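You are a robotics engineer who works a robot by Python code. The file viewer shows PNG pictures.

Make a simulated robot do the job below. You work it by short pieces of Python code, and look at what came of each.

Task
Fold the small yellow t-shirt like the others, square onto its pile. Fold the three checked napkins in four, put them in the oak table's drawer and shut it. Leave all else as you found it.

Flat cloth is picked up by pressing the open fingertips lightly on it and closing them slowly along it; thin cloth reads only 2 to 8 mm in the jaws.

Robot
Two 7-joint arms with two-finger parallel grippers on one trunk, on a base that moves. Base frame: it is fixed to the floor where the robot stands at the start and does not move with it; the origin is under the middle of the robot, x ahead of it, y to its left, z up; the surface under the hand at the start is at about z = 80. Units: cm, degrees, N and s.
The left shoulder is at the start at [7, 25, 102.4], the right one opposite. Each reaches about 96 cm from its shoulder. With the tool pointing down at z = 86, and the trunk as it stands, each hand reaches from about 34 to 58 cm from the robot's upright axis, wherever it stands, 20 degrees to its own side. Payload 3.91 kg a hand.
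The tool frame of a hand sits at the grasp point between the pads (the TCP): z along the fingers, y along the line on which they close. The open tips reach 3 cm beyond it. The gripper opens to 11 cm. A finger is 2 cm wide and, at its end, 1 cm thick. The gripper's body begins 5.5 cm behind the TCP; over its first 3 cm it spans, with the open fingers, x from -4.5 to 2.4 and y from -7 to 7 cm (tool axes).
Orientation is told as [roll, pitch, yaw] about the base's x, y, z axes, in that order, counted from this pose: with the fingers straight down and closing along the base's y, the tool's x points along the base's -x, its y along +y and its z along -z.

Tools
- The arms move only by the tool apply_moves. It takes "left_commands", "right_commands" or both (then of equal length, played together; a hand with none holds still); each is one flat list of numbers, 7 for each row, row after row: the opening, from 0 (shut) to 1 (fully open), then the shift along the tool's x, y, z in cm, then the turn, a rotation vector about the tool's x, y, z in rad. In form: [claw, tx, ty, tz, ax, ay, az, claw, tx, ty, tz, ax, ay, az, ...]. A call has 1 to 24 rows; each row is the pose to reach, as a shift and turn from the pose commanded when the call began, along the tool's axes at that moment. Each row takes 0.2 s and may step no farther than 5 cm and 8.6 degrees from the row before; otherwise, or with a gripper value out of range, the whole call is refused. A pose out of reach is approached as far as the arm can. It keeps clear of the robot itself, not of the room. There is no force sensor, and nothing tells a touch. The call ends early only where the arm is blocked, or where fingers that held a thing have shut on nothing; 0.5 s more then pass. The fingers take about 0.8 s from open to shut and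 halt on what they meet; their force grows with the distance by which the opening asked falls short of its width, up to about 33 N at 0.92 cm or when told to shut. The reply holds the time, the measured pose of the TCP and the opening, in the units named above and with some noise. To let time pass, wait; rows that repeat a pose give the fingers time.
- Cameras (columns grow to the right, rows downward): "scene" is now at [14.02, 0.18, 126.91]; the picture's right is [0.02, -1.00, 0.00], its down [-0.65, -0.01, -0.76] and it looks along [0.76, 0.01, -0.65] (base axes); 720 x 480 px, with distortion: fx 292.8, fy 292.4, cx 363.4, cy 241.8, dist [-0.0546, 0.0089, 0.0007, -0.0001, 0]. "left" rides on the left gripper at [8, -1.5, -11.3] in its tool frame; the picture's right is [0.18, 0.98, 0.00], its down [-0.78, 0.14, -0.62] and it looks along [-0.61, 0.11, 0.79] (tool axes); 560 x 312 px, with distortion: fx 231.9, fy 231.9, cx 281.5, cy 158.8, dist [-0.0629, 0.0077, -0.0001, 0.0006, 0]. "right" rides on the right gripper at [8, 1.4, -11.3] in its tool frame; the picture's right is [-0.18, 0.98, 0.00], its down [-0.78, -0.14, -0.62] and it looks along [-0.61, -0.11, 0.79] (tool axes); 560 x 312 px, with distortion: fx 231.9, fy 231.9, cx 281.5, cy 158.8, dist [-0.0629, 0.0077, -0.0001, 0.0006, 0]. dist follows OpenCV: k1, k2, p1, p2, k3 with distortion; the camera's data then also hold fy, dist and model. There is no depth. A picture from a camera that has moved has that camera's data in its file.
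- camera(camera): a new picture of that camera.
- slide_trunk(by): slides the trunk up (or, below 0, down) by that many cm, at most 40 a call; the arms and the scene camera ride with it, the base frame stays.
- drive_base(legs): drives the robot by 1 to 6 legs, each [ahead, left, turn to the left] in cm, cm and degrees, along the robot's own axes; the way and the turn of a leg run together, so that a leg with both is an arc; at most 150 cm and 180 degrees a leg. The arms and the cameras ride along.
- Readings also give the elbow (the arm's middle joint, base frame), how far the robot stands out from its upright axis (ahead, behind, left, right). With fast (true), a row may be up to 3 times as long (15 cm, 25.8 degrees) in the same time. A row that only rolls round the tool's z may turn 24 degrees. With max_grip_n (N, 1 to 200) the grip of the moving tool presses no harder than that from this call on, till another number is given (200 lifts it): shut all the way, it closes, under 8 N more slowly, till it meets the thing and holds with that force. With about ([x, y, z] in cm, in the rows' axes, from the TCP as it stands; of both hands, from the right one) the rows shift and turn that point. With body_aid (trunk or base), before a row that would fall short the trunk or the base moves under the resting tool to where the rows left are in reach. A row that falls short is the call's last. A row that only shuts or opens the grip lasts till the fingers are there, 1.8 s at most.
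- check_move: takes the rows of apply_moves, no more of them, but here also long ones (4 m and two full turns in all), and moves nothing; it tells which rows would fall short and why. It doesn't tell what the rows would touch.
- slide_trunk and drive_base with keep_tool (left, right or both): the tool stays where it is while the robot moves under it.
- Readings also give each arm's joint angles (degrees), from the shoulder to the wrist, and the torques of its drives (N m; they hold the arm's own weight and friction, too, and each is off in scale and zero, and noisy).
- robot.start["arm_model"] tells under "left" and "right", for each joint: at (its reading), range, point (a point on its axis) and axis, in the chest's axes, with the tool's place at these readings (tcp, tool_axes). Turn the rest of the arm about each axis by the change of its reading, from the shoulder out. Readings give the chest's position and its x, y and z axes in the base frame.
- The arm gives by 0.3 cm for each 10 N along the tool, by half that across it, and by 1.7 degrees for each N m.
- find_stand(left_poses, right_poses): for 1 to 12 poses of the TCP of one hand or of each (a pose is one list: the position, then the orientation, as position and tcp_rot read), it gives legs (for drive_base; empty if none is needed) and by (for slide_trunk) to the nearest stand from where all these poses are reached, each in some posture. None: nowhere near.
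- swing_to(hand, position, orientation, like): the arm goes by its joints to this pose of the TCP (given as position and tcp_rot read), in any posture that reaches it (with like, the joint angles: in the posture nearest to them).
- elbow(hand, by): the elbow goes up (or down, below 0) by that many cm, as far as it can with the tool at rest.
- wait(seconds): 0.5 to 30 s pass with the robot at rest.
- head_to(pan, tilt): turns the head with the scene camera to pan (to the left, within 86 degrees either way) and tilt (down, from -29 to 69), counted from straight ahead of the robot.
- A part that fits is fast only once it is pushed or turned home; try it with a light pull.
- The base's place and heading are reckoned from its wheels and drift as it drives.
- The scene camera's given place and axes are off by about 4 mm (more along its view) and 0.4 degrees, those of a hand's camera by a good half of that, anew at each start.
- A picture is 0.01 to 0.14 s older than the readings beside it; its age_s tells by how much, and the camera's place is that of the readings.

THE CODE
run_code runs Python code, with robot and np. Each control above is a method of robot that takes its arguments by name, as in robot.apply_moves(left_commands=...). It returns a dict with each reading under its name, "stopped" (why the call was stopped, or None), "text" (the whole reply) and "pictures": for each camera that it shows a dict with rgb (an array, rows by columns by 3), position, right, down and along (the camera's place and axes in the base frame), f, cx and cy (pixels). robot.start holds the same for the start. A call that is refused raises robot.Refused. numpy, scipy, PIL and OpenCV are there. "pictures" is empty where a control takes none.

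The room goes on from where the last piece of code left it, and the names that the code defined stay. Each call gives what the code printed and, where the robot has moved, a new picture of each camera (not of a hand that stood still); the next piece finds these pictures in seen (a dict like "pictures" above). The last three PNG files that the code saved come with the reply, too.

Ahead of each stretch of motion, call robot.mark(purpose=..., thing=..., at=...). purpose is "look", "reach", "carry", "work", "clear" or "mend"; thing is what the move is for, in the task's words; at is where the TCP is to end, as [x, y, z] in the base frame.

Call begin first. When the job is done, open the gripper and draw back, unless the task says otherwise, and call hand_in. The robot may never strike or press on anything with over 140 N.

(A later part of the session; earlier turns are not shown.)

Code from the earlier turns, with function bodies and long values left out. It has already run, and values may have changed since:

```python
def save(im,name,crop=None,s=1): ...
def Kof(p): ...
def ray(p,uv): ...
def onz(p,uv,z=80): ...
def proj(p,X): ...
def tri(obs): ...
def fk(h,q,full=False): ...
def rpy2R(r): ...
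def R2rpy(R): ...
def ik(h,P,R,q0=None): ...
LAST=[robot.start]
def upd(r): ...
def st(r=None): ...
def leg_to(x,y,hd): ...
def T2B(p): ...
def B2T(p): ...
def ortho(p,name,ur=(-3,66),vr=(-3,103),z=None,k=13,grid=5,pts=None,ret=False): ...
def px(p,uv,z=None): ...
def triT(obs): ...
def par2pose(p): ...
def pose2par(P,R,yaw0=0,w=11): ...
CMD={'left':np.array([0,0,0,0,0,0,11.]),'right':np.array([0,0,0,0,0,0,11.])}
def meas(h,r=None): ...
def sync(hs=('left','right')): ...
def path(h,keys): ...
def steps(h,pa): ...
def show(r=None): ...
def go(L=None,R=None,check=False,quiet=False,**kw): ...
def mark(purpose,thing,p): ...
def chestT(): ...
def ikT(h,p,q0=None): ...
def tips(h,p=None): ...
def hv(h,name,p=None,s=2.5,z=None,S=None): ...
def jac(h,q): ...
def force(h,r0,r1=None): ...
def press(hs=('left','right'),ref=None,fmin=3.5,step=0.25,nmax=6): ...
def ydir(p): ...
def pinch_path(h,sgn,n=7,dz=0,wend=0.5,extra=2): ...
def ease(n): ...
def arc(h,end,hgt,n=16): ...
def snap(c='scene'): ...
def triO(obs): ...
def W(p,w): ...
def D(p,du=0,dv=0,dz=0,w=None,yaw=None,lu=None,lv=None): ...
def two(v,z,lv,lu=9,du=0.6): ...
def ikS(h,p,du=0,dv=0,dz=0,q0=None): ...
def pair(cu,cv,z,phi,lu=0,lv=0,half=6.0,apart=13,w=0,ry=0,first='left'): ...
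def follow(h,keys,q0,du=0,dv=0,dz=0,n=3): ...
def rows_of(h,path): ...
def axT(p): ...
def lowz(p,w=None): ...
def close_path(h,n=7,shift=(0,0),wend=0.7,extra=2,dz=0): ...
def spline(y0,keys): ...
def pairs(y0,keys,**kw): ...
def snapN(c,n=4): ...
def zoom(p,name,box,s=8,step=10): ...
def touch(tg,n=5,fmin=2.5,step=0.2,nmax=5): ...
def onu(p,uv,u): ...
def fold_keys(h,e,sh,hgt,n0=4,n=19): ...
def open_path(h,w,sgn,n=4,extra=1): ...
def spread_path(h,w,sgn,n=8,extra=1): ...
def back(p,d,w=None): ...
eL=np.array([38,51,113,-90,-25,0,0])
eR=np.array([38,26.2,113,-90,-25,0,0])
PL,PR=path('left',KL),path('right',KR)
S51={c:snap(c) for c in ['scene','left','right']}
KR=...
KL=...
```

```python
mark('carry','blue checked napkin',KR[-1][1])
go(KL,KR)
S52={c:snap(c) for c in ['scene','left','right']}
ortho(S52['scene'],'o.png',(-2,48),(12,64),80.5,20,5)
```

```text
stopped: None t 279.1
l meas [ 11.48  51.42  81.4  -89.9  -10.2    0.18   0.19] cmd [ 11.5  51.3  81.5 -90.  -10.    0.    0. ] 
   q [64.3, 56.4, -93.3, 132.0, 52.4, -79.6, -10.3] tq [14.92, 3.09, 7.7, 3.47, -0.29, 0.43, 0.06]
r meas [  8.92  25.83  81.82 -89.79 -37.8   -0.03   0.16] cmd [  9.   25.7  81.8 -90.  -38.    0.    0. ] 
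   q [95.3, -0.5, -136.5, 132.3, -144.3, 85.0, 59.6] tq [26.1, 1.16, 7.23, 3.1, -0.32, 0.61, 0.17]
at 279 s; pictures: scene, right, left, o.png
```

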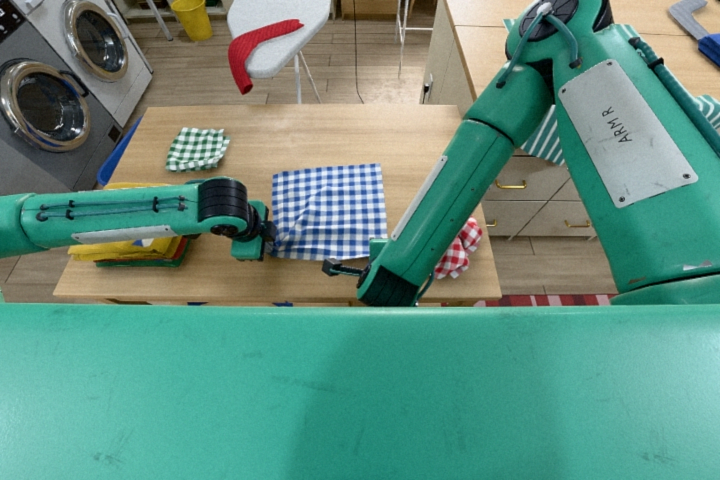

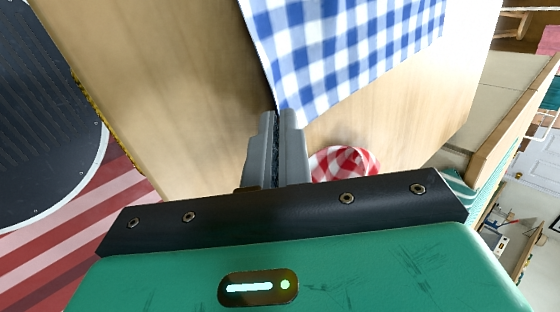

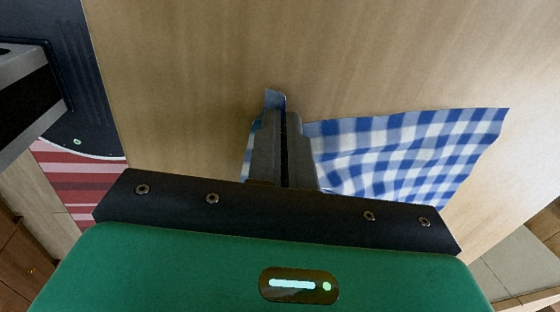

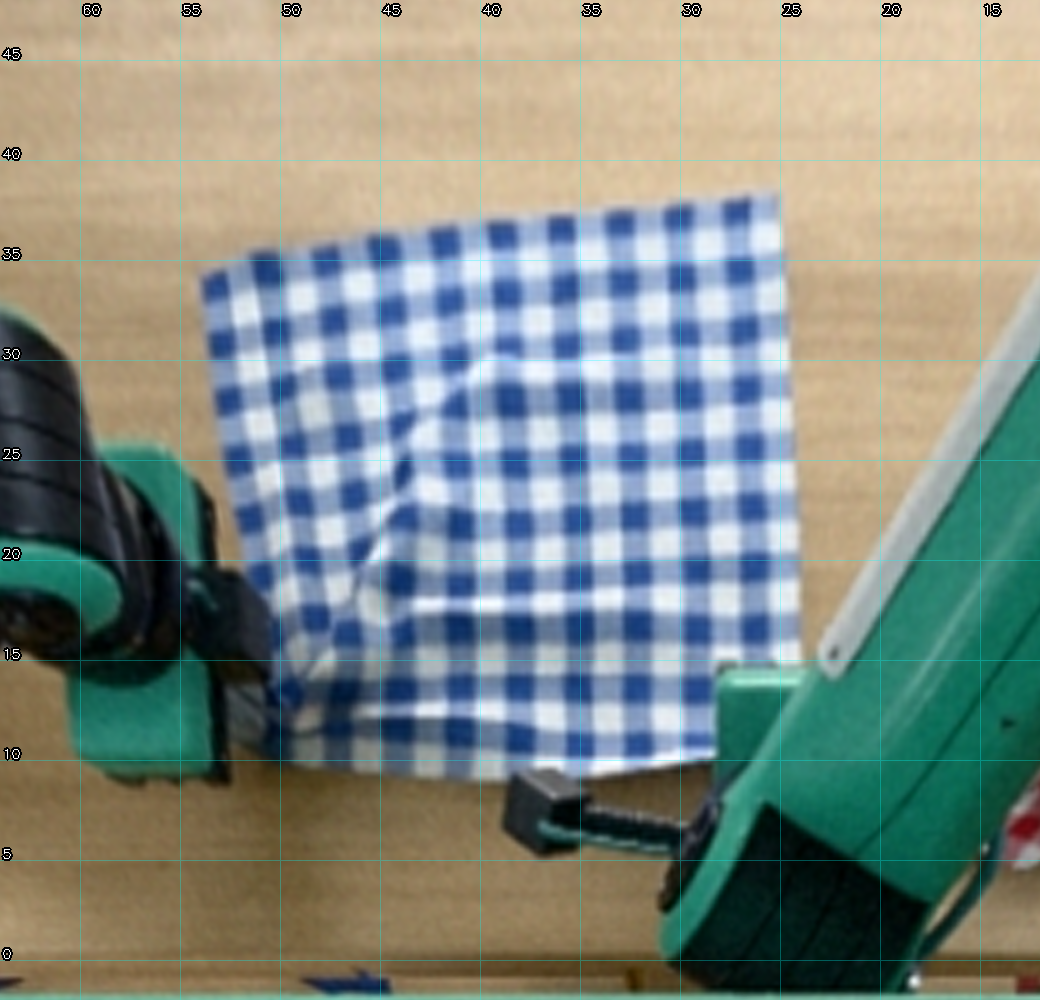

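```python
mark('work','blue checked napkin',[9,51.4,80.6,-90,-8,0,4.5])
ref=LAST[0]
go([(3,[11.3,51.4,80.25,-90,-8,0,0])],[(3,[8.7,25.7,81.2,-90,-38,0,0])],quiet=True); print(meas('left'),force('left',ref))
if force('left',ref)[2]<1.5: press(['left'],ref=ref,fmin=1.5,step=0.15,nmax=2)
p0=CMD['left'].copy(); PL=[]
for i in range(1,7):
    p=p0.copy(); p[6]=4.4*i/6; p[0]-=p[6]/2; p[2]+=lowz(p0)-lowz(p); PL.append(p)
go(np.array(PL+PL[-1:]),None)
S53={c:snap(c) for c in ['scene','left']}
ortho(S53['scene'],'o.png',(-2,48),(12,64),80.5,20,5); hv('left','l.png',S=S53)
```

```text
[ 11.37  51.49  80.33 -90.01  -8.1    0.1    0.19] [ 0.79 -1.59  2.58]
stopped: None t 281.6
l meas [  9.14  51.52  80.56 -89.91  -8.     0.09   4.42] cmd [  9.1   51.4   80.56 -90.    -8.     0.     4.4 ] 
   q [62.6, 57.1, -93.9, 133.6, 52.2, -79.8, -9.5] tq [12.1, 2.29, 5.42, 3.17, -0.12, 0.33, 0.04]
r meas [  8.59  25.8   81.21 -89.79 -37.8   -0.03   0.16] cmd [  8.7  25.7  81.2 -90.  -38.    0.    0. ] 
   q [94.3, -0.8, -137.1, 131.9, -145.0, 85.4, 60.1] tq [25.07, 1.14, 6.59, 3.33, -0.35, 0.77, 0.33]
at 282 s; pictures: scene, right, left, o.png, l.png
```

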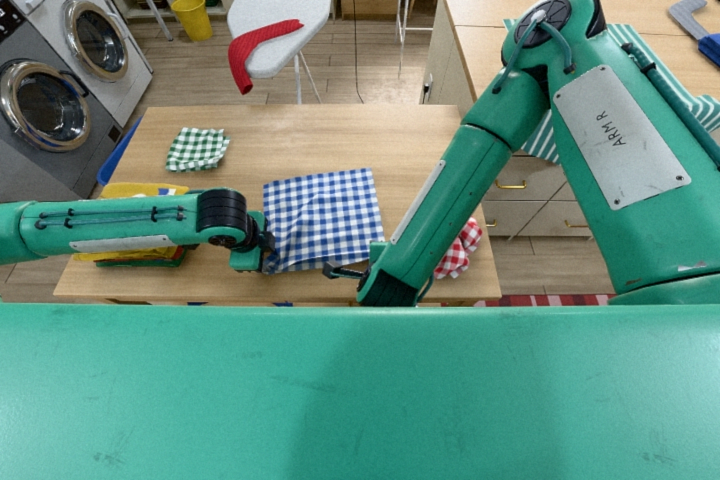

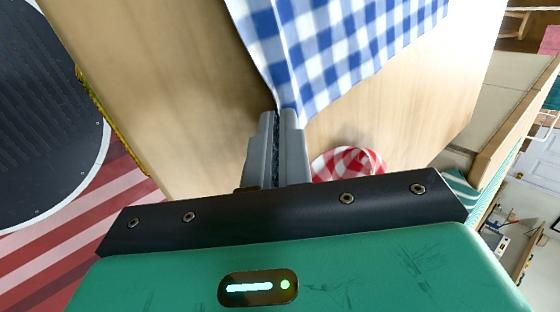

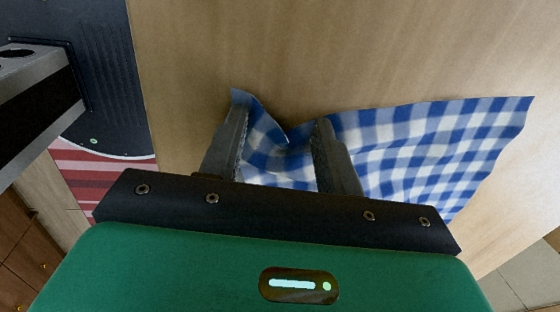

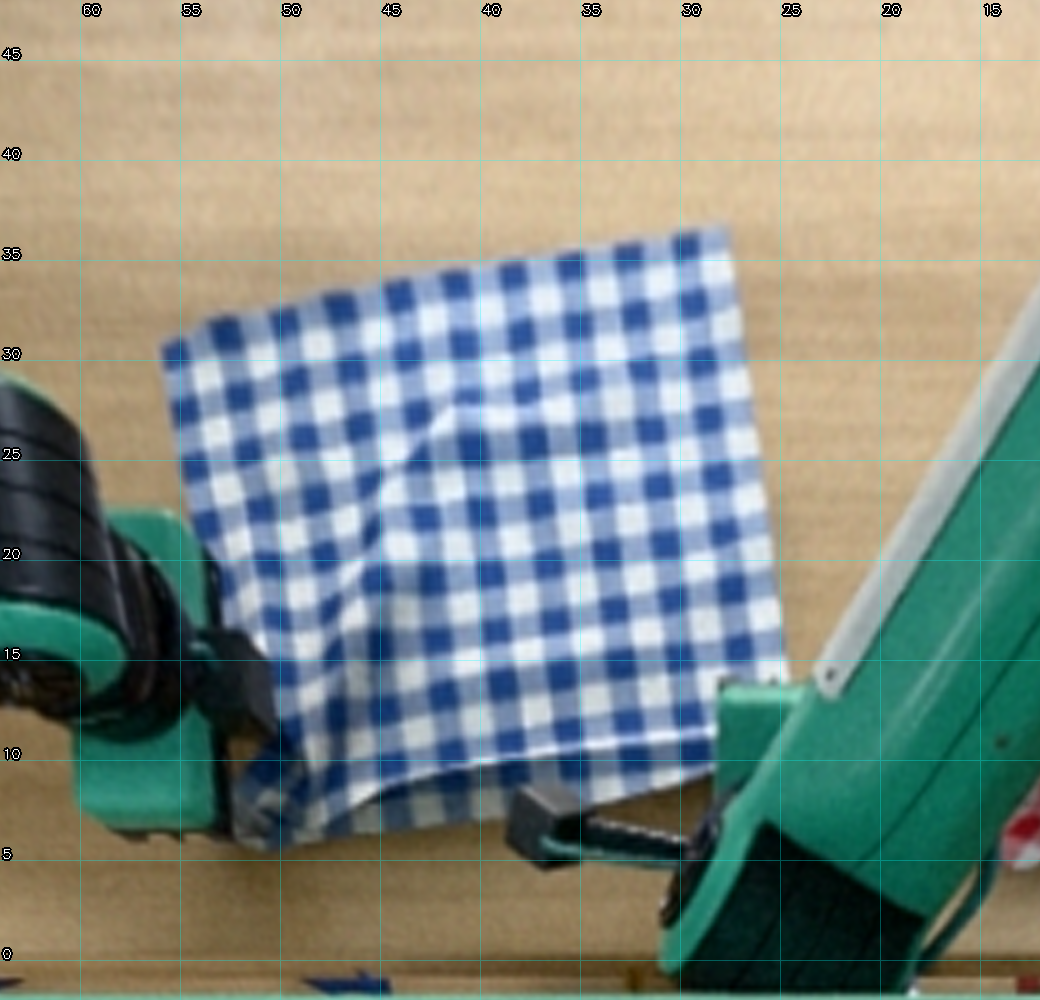

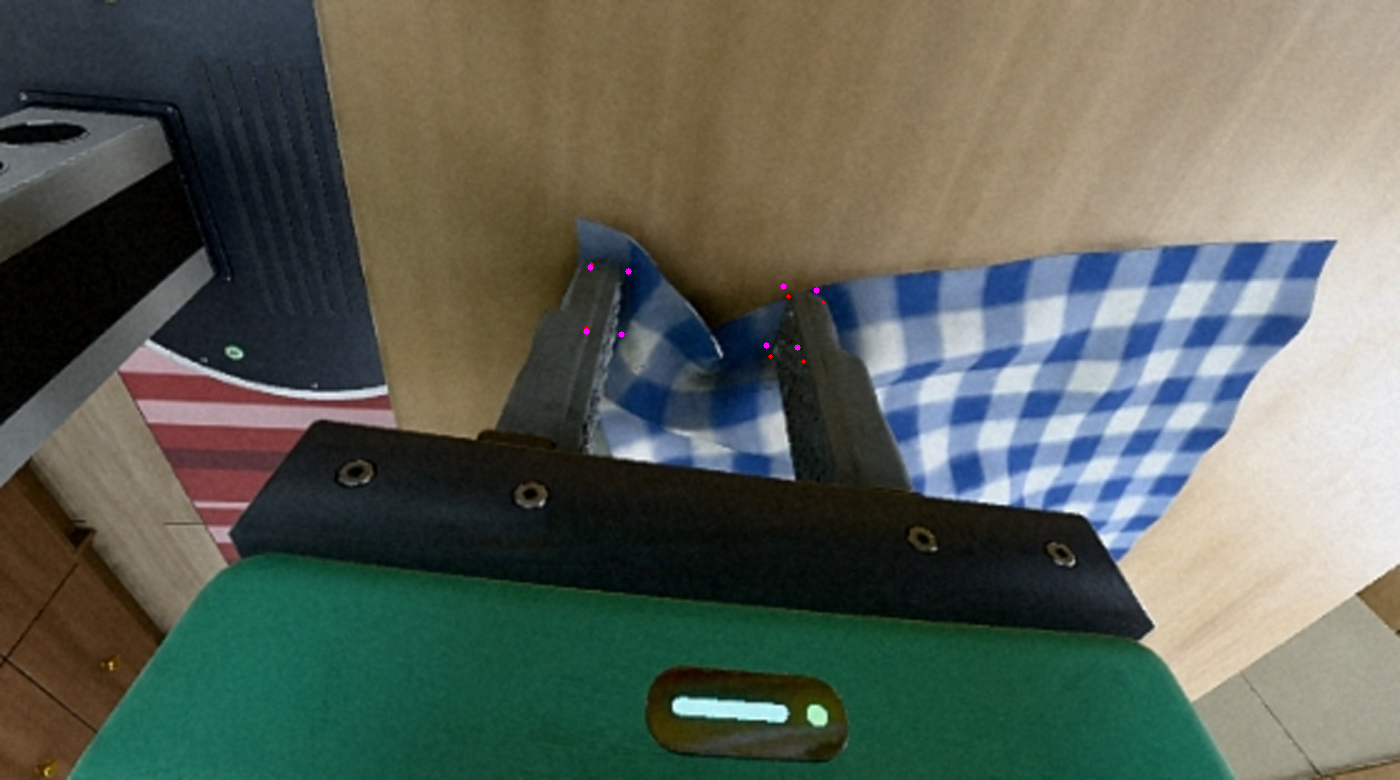

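```python
mark('work','blue checked napkin',[11,51.4,80.1,-90,0,0,8])
go([(3,[9.1,51.4,80.15,-90,0,0,4.4])],None,quiet=True); print(meas('left'),force('left',ref))
if force('left',ref)[2]<3: press(['left'],ref=ref,fmin=3,step=0.15,nmax=2)
go(spread_path('left',8.2,-1,n=6),None)
S54={c:snap(c) for c in ['scene','left']}
ortho(S54['scene'],'o.png',(-2,48),(12,64),80.5,20,5); hv('left','l.png',S=S54)
```

```text
[  9.12  51.54  80.18 -89.82  -0.     0.1    4.42] [-0.53 -0.65  1.84]
left cmd z 80.00 meas 80.16 [0.41 1.93 8.57]
stopped: None t 284.9
l meas [ 10.9   51.5   80.19 -89.92  -0.1    0.2    8.13] cmd [ 11.   51.4  80.  -90.    0.    0.    8.2] 
   q [65.2, 54.6, -93.3, 126.3, 64.0, -79.8, -15.7] tq [14.72, 1.55, 6.52, 1.75, -0.51, 0.31, 0.15]
r meas [  8.58  25.81  81.21 -89.72 -37.8   -0.18   0.16] cmd [  8.7  25.7  81.2 -90.  -38.    0.    0. ] 
   q [94.2, -0.8, -137.2, 131.8, -145.1, 85.4, 60.1] tq [26.06, 0.86, 6.4, 3.72, -0.3, 0.73, 0.26]
at 285 s; pictures: scene, left, o.png, l.png
```

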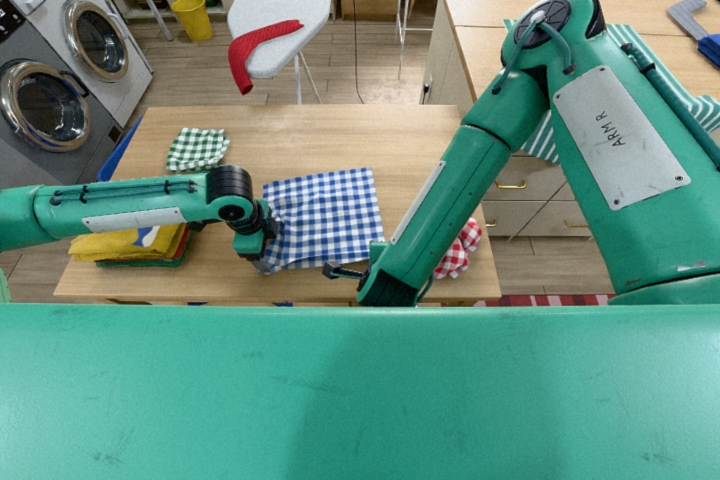

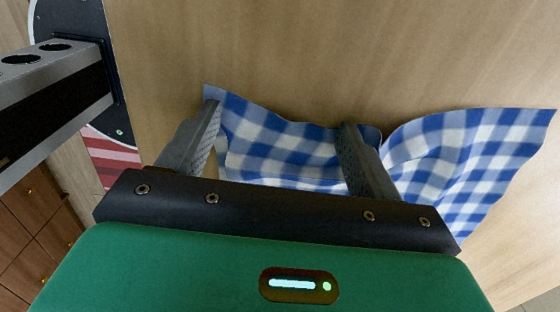

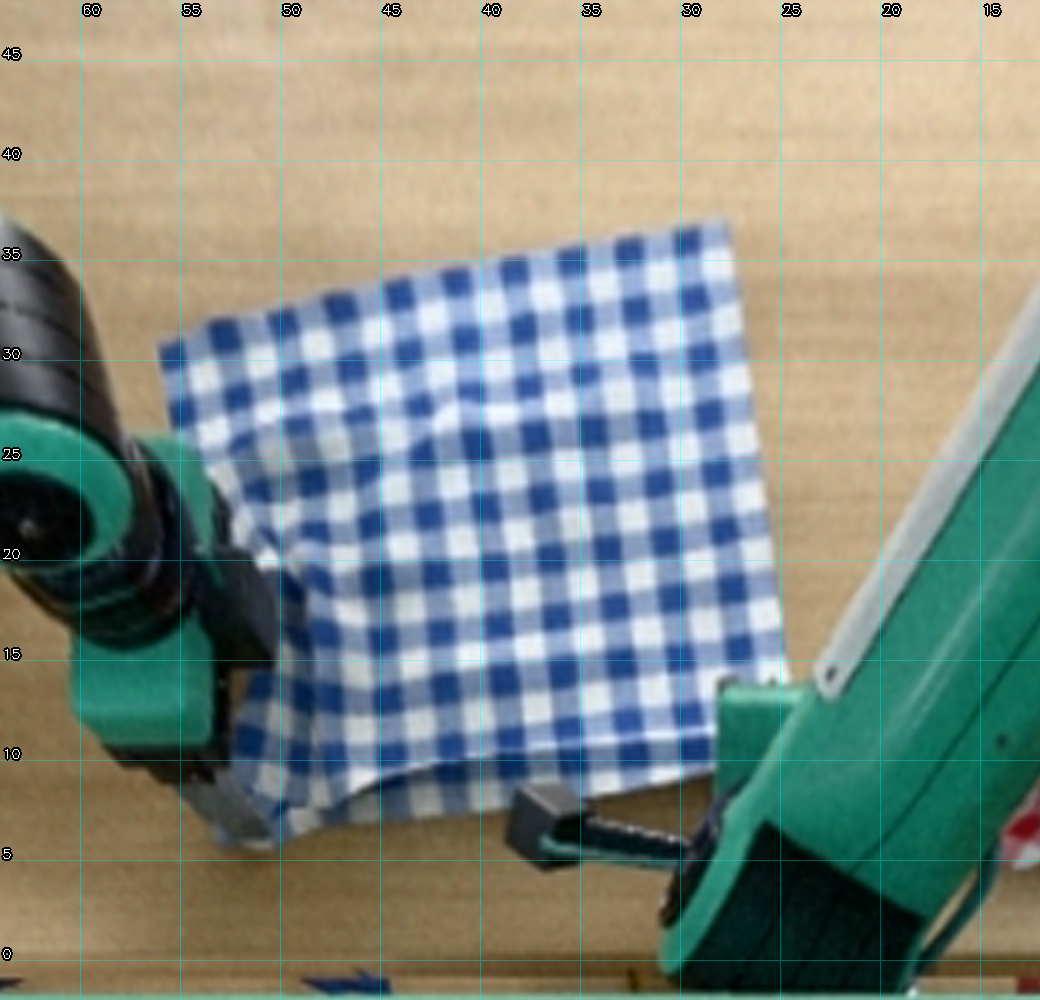

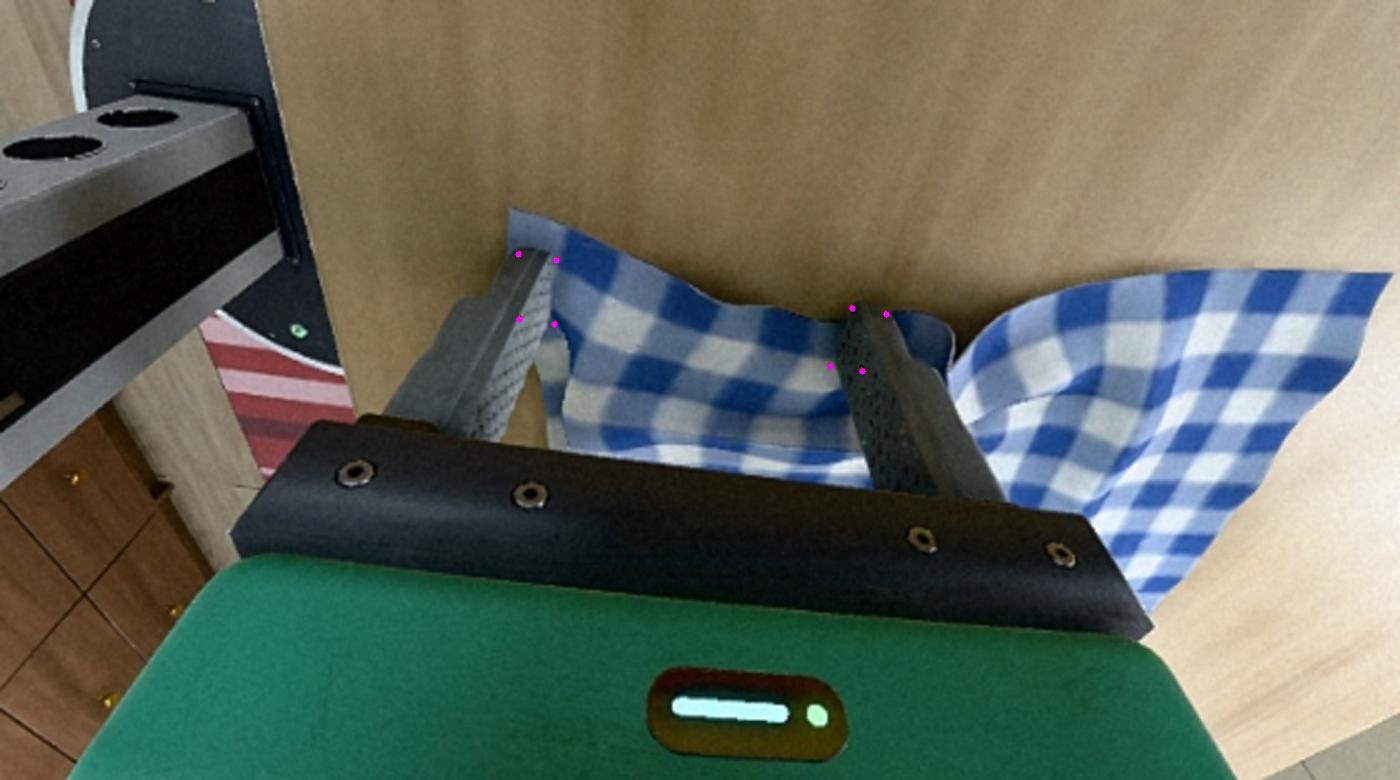

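```python
r0=CMD['right'].copy()
hR=np.array([22.4,28.6,85,-81,0,0,3.4]); hL=np.array([18.8,51.2,85,-81,0,0,3.4])
KR=[(2,D(r0,dz=0.45,w=1.6)),(5,back(D(r0,dz=0.45,w=1.8),3.6)),(8,[9,26.3,87,-87,-26,0,2.6]),(16,hR)]
KL=[(3,D(CMD['left'],dz=3)),(12,hL)]
go(KL,KR,check=True)
mark('reach','blue checked napkin',D(hR,dz=-4.8))
go(KL,KR)
S55={c:snap(c) for c in ['scene','left','right']}
ortho(S55['scene'],'o.png',(-2,48),(12,64),80.5,20,5); hv('left','l.png',S=S55); hv('right','r.png',S=S55)
```

```text
{'left': array([1.4, 1.5]), 'right': array([2.5, 5.1])} every row is in reach
stopped: None t 288.6
l meas [ 18.8   51.36  84.97 -81.22   0.15   0.33   3.55] cmd [ 18.8  51.2  85.  -81.    0.    0.    3.4] 
   q [70.5, 50.9, -87.2, 116.7, 73.5, -84.3, -15.1] tq [19.23, 1.93, 9.52, 2.37, -0.12, 0.26, 0.14]
r meas [ 22.35  28.71  84.96 -81.22  -0.03   0.2    3.36] cmd [ 22.4  28.6  85.  -81.    0.    0.    3.4] 
   q [100.6, 12.4, -122.8, 99.4, -83.9, 58.6, -16.3] tq [33.44, 1.17, 10.24, -0.45, -0.06, -0.15, 0.33]
at 289 s; pictures: scene, right, left, o.png, l.png, r.png
```

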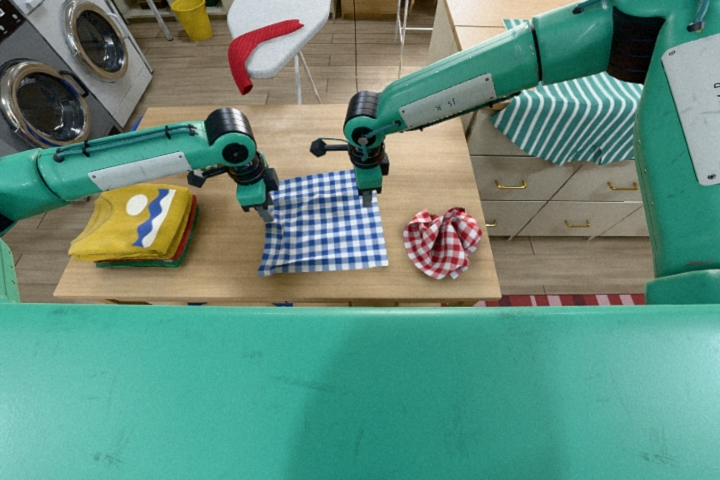

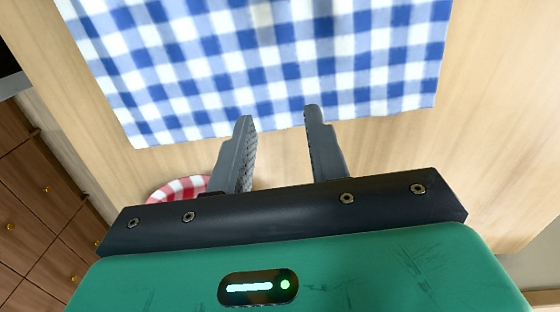

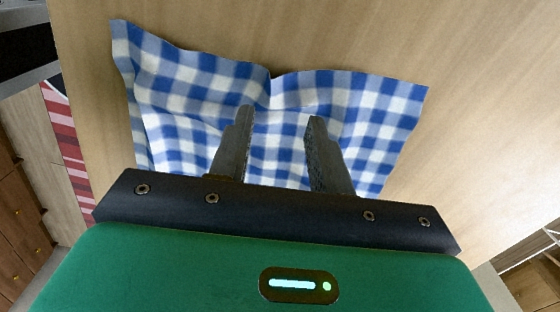

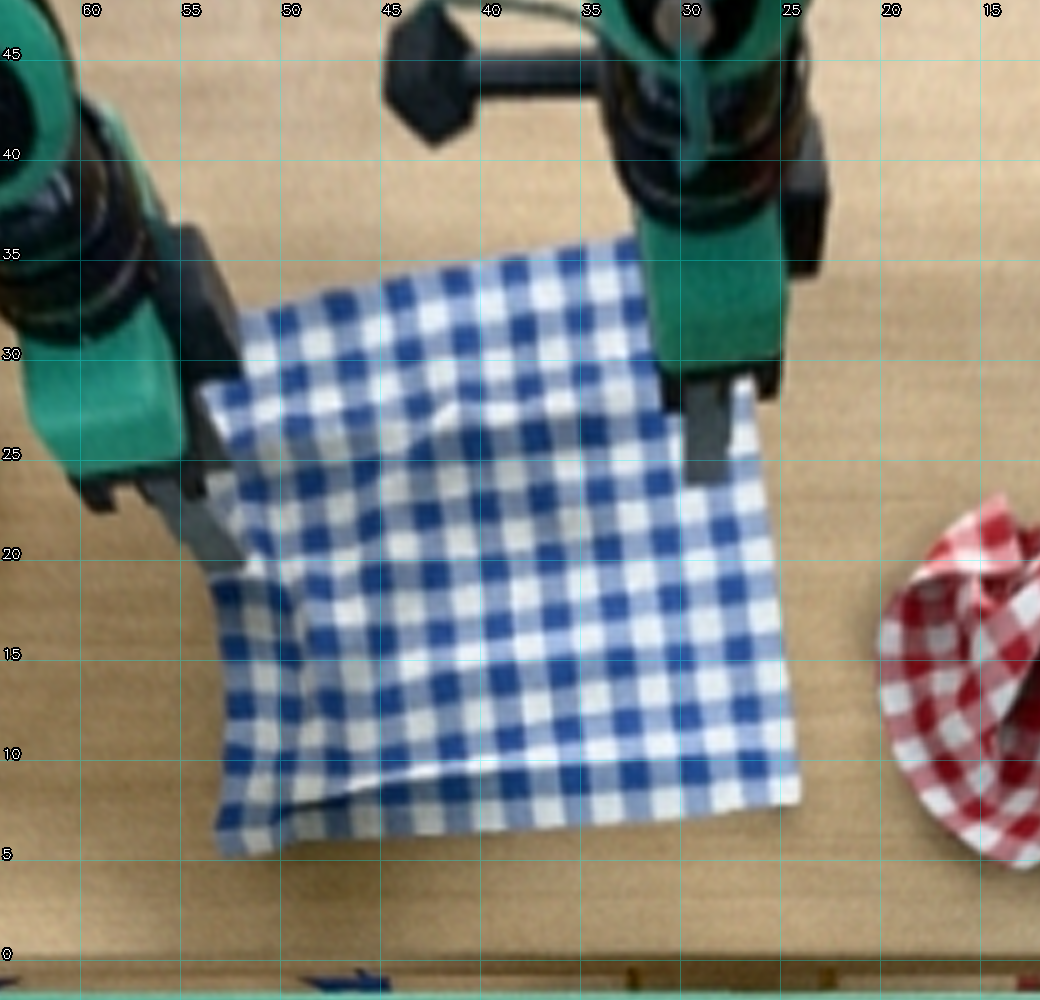

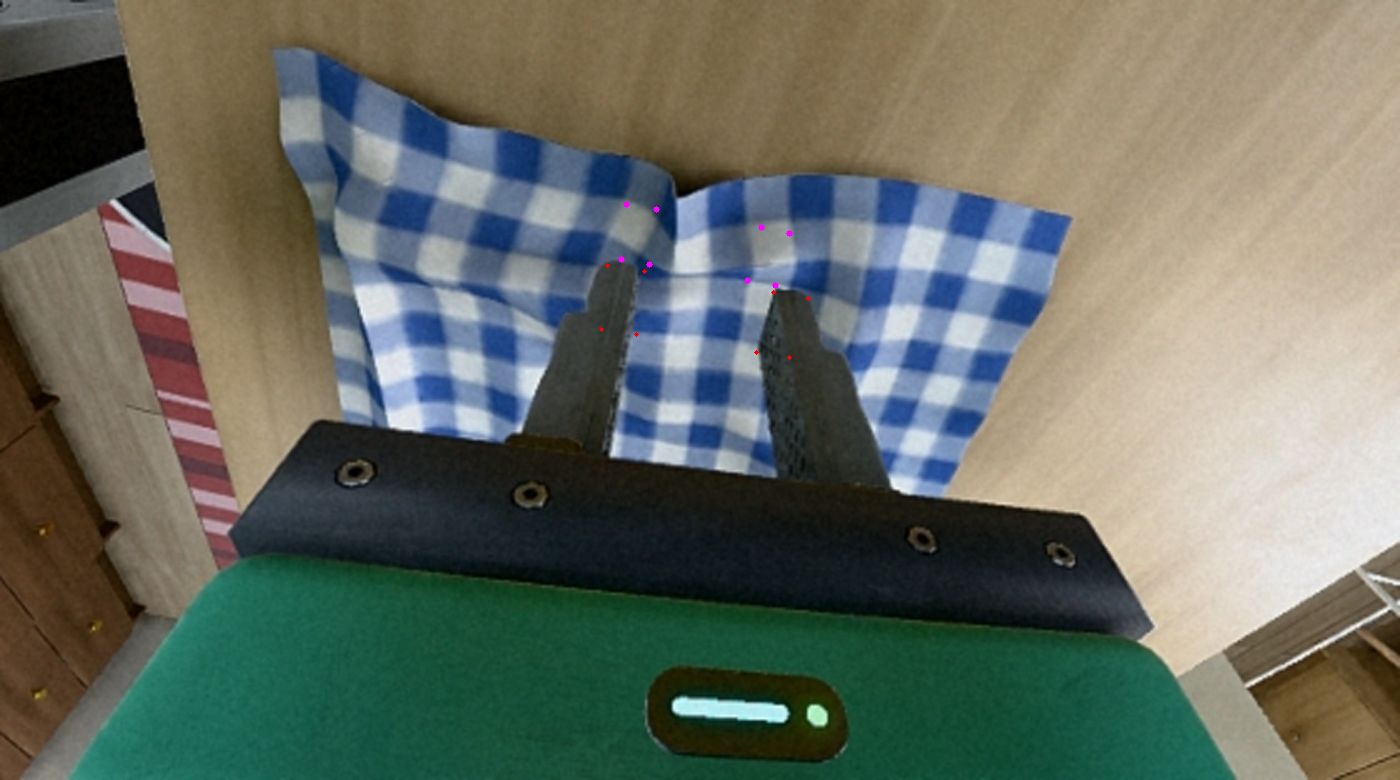

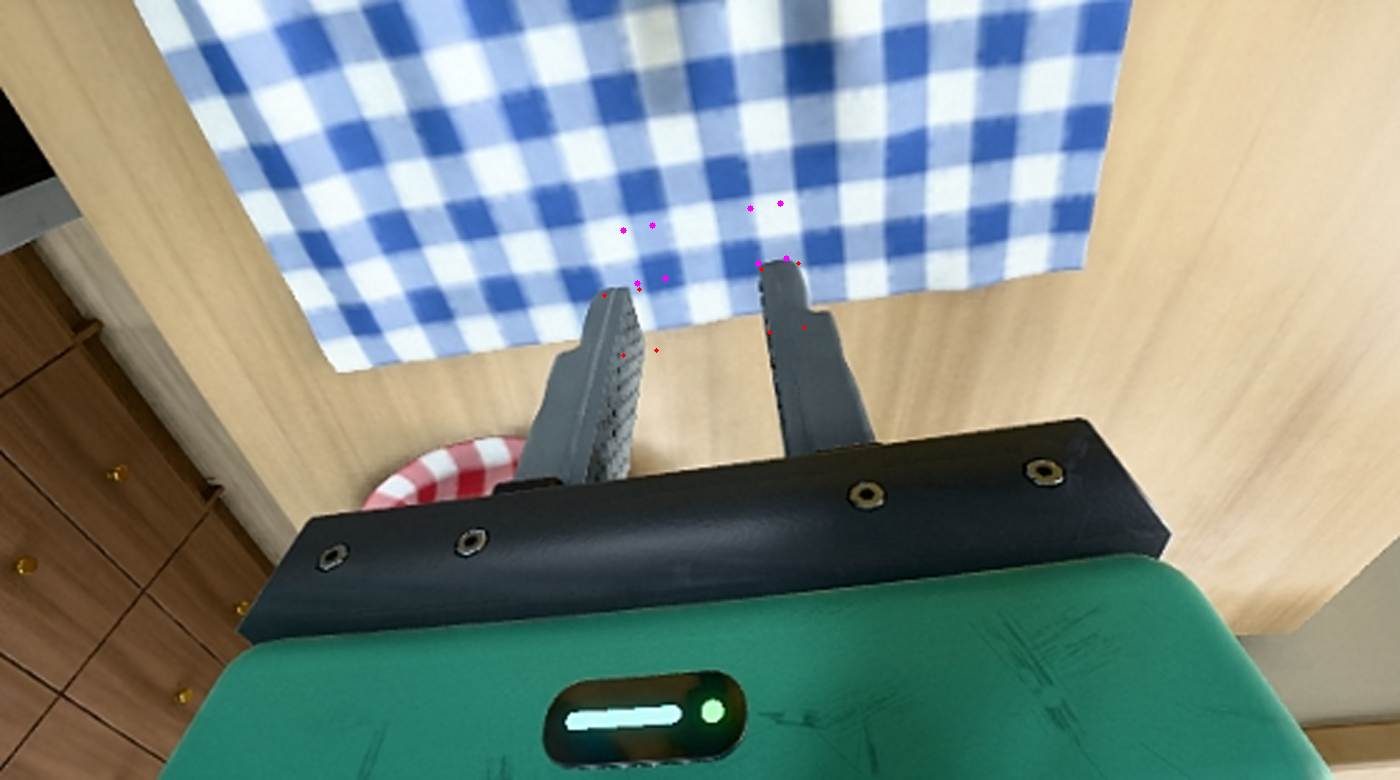

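```python
cl=px(S55['left'],(672/2.5+1.6,275/2.5),80.8); cr=px(S55['right'],(679/2.5+2.8,250/2.5),80.4); print(cl,cr)
yw=-90+np.degrees(np.arctan2(cr[0]-cl[0],cl[1]-cr[1])); print(yw)
gL=np.r_[cl[:2]-[0,0.15],80.05,-82,0,0,3.8]; gR=np.r_[cr[:2]-[-0.05,0.1],79.9,-82,0,0,3.4]
mark('reach','blue checked napkin',gR)
ref=LAST[0]
go([(3,D(gL,dz=2.4)),(7,gL)],[(3,D(gR,dz=2.4)),(7,gR)],quiet=True)
for h in ('left','right'): print(meas(h),force(h,ref))
todo=[h for h in ('left','right') if force(h,ref)[2]<3]
if todo: press(todo,ref=ref,fmin=3,step=0.15,nmax=3)
S56={c:snap(c) for c in ['left','right']}; hv('left','l.png',S=S56); hv('right','r.png',S=S56)
```

```text
[18.21 50.22 80.8 ] [21.69 28.53 80.4 ]
-80.87343246317774
[ 18.31  50.15  80.19 -82.22  -0.32   0.16   3.74] [-0.25  0.    6.94]
[ 21.67  28.53  79.94 -81.92   0.06   0.31   3.36] [0.07 1.18 0.6 ]
right cmd z 79.75 meas 79.92 [ 1.5  -0.27  8.75]
at 291 s; pictures: scene, right, left, l.png, r.png
```

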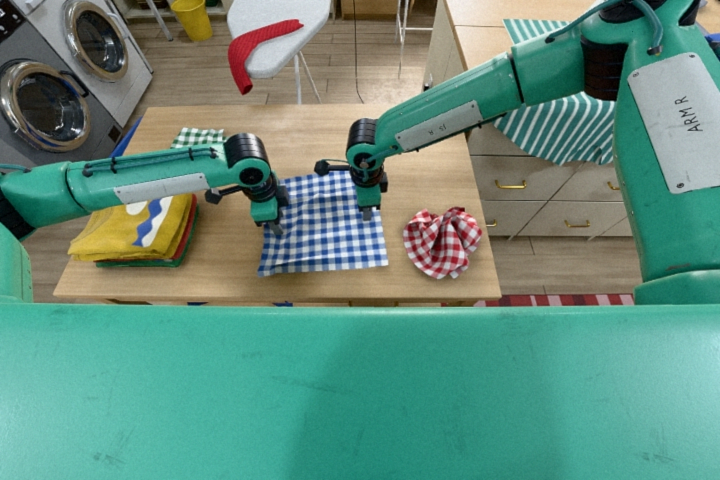

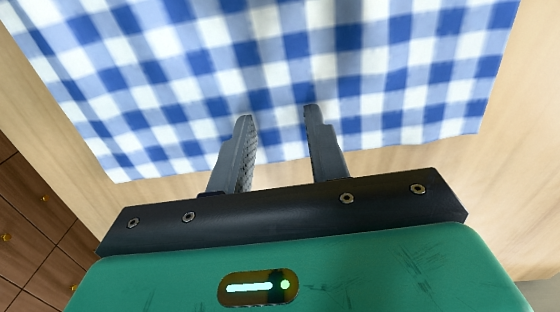

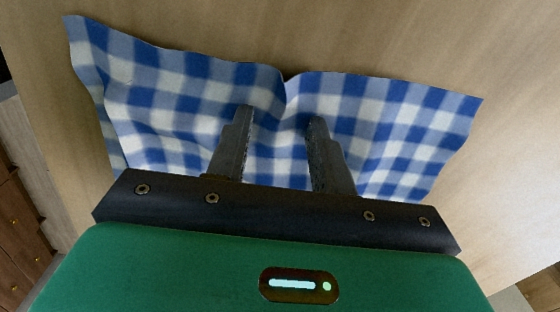

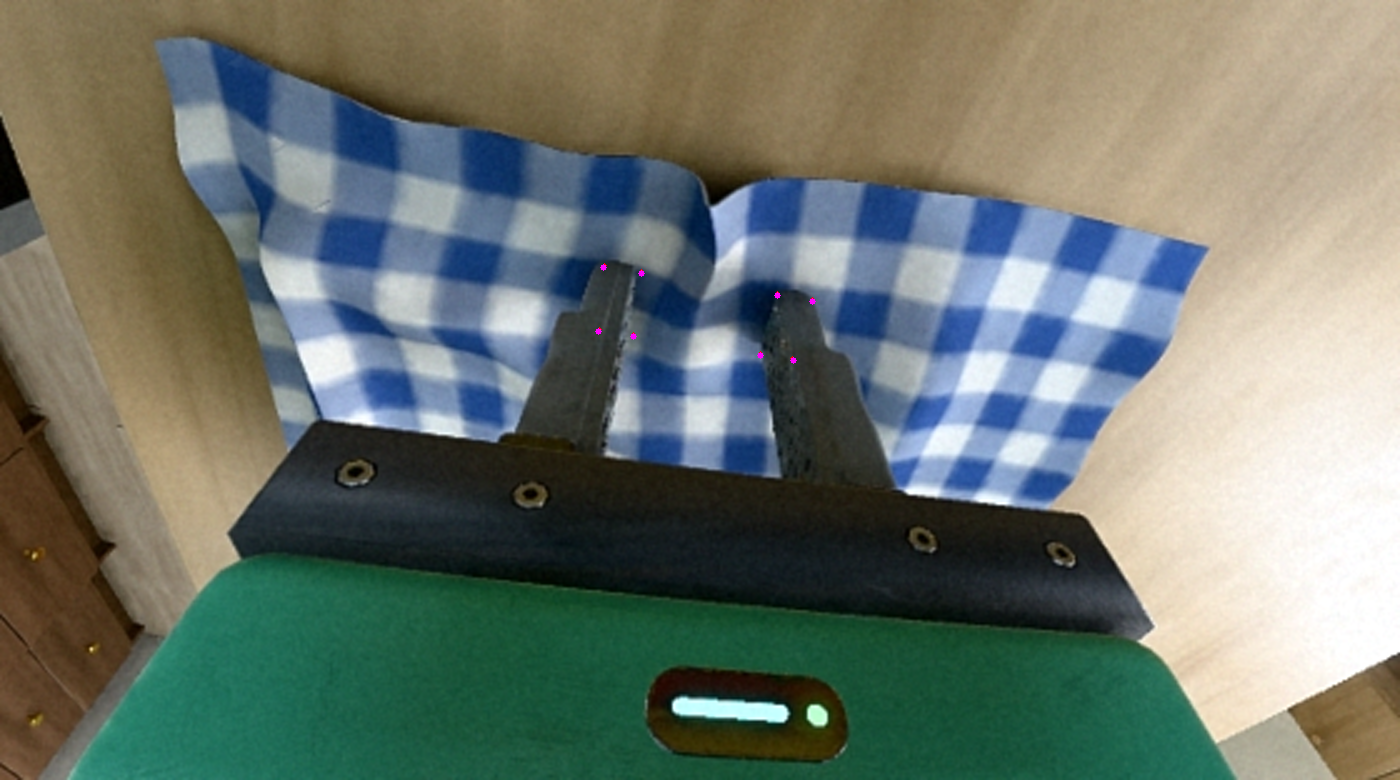

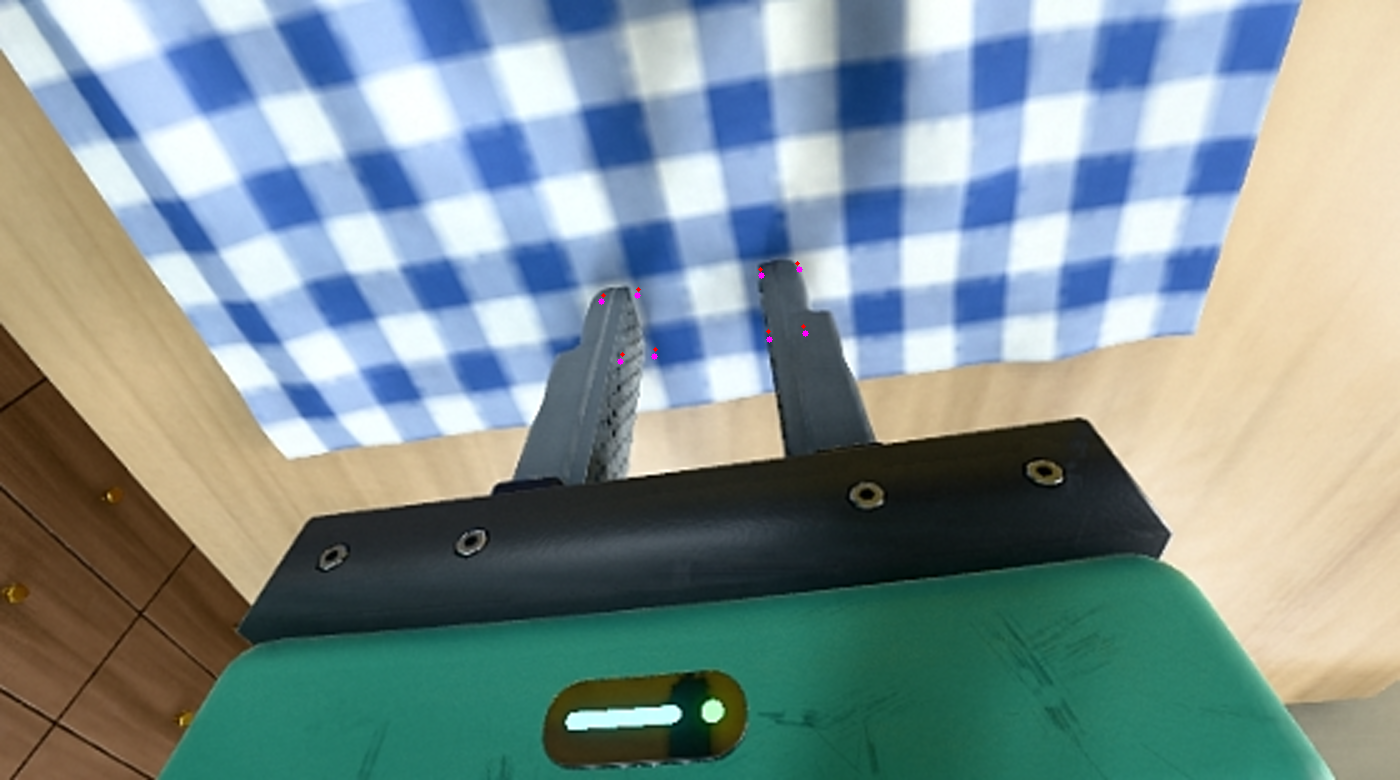

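```python
mark('work','blue checked napkin',CMD['right'])
go(pinch_path('left',0,n=8,dz=0.06),pinch_path('right',0,n=8,dz=0.08))
S57={c:snap(c) for c in ['left','right']}; hv('left','l.png',S=S57); hv('right','r.png',S=S57)
```

```text
stopped: None t 308.6
l meas [ 18.27  50.14  80.19 -82.02  -0.11   0.09   0.19] cmd [ 18.21  50.07  80.11 -82.     0.     0.     0.  ] 
   q [67.2, 48.5, -90.4, 114.6, 68.5, -80.5, -14.2] tq [17.95, 0.68, 7.82, 2.27, -0.03, 0.6, 0.04]
r meas [ 21.68  28.55  79.93 -82.12   0.26   0.34   0.19] cmd [ 21.74  28.43  79.83 -82.     0.     0.     0.  ] 
   q [96.6, 10.7, -126.0, 97.4, -87.3, 55.1, -13.9] tq [31.15, 1.26, 8.68, 0.3, -0.03, -0.2, 0.34]
at 309 s; pictures: scene, right, left, l.png, r.png
```

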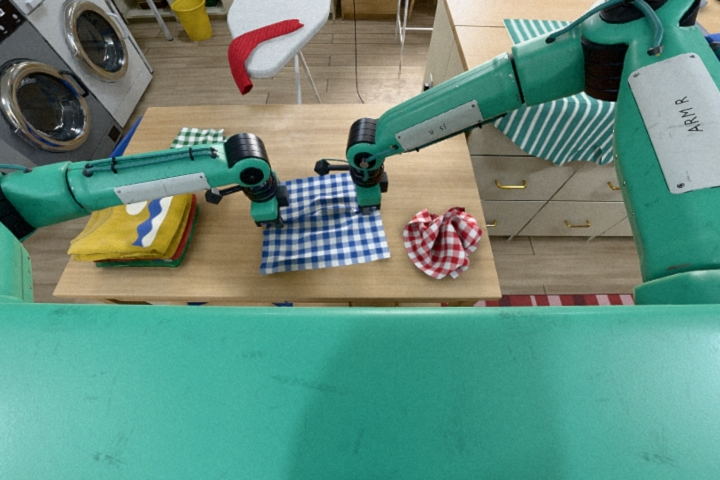

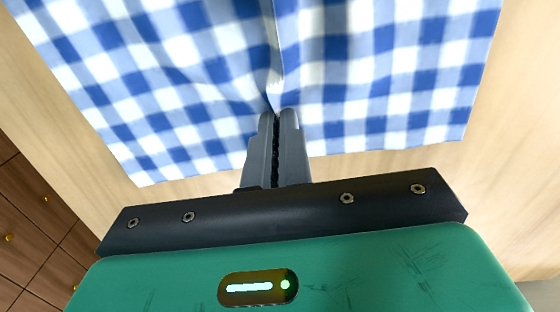

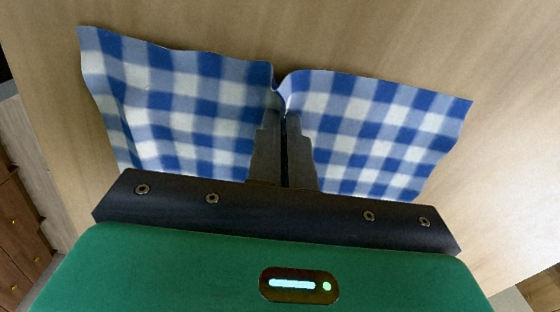

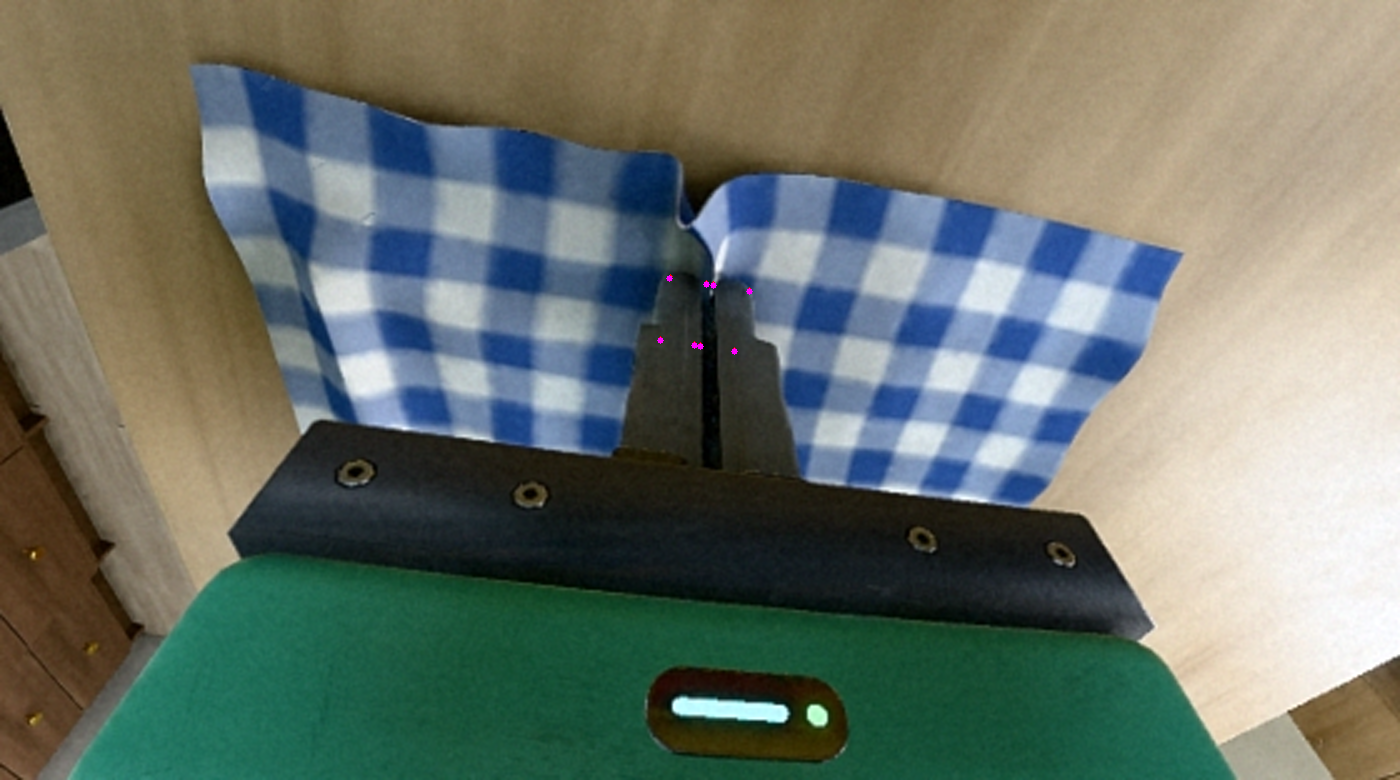

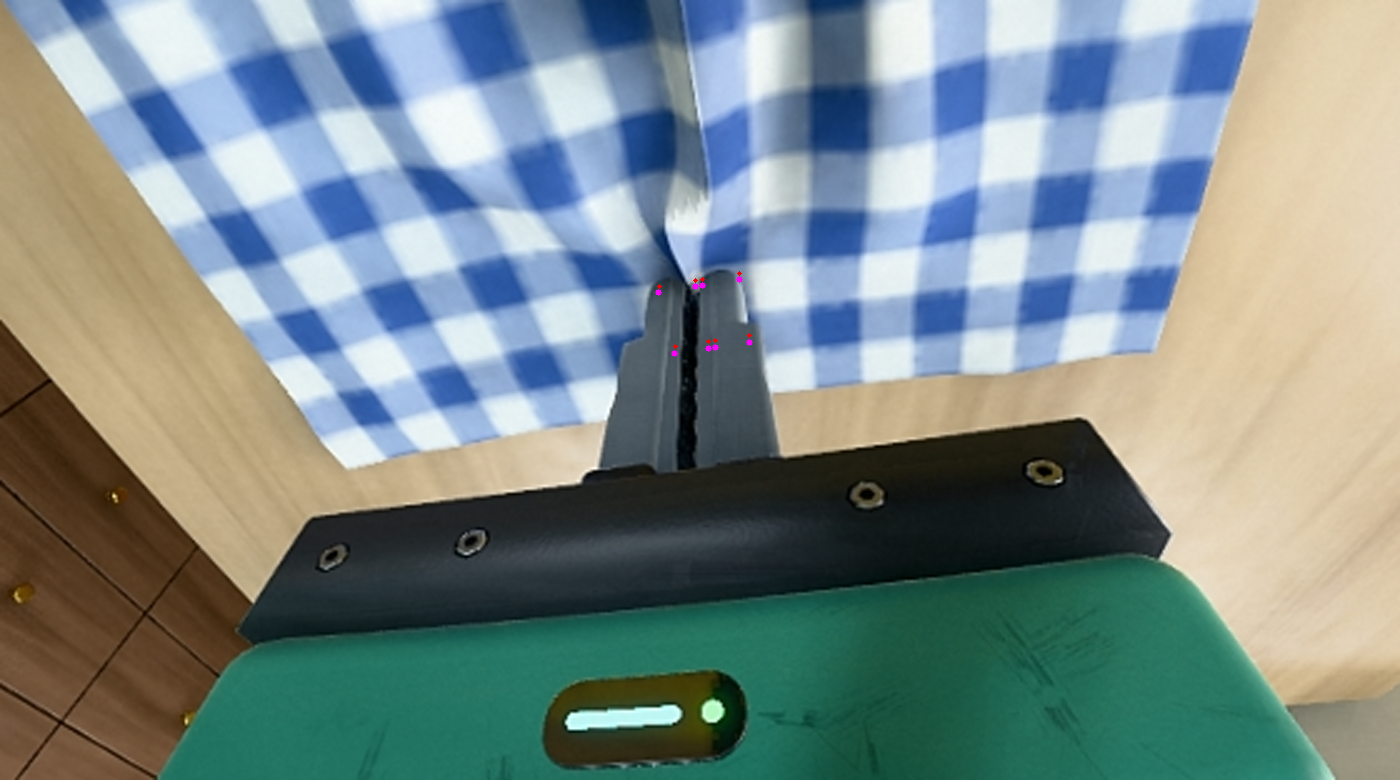

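```python
eL=np.array([33,50.4,96.5,-90,-15,0,0]); eR=np.array([33,28.5,96.3,-90,-15,0,0])
KL=[(6,[21.5,50.3,89,-85,-3,0,0]),(14,eL)]; KR=[(6,[23.5,28.5,88.8,-85,-3,0,0]),(14,eR)]
mark('work','blue checked napkin',eR)
go(KL,KR)
S58={c:snap(c) for c in ['scene','left','right']}
zoom(S58['scene'],'a.png',(220,60,440,240),s=5); hv('left','l.png',S=S58); hv('right','r.png',S=S58)
```

```text
stopped: None t 311.8
l meas [ 33.    50.54  96.46 -90.09 -15.2    0.23   0.19] cmd [ 33.   50.4  96.5 -90.  -15.    0.    0. ] 
   q [82.3, 44.8, -82.9, 104.6, 71.9, -84.8, -30.7] tq [23.07, -0.1, 11.44, 0.12, -0.62, 0.58, 0.06]
r meas [ 32.94  28.67  96.28 -89.78 -15.2    0.25   0.19] cmd [ 33.   28.5  96.3 -90.  -15.    0.    0. ] 
   q [110.6, 12.8, -120.3, 93.9, -86.5, 60.9, -11.2] tq [35.12, 0.94, 9.86, -1.04, -0.36, -0.34, 0.32]
at 312 s; pictures: scene, right, left, a.png, l.png, r.png
```

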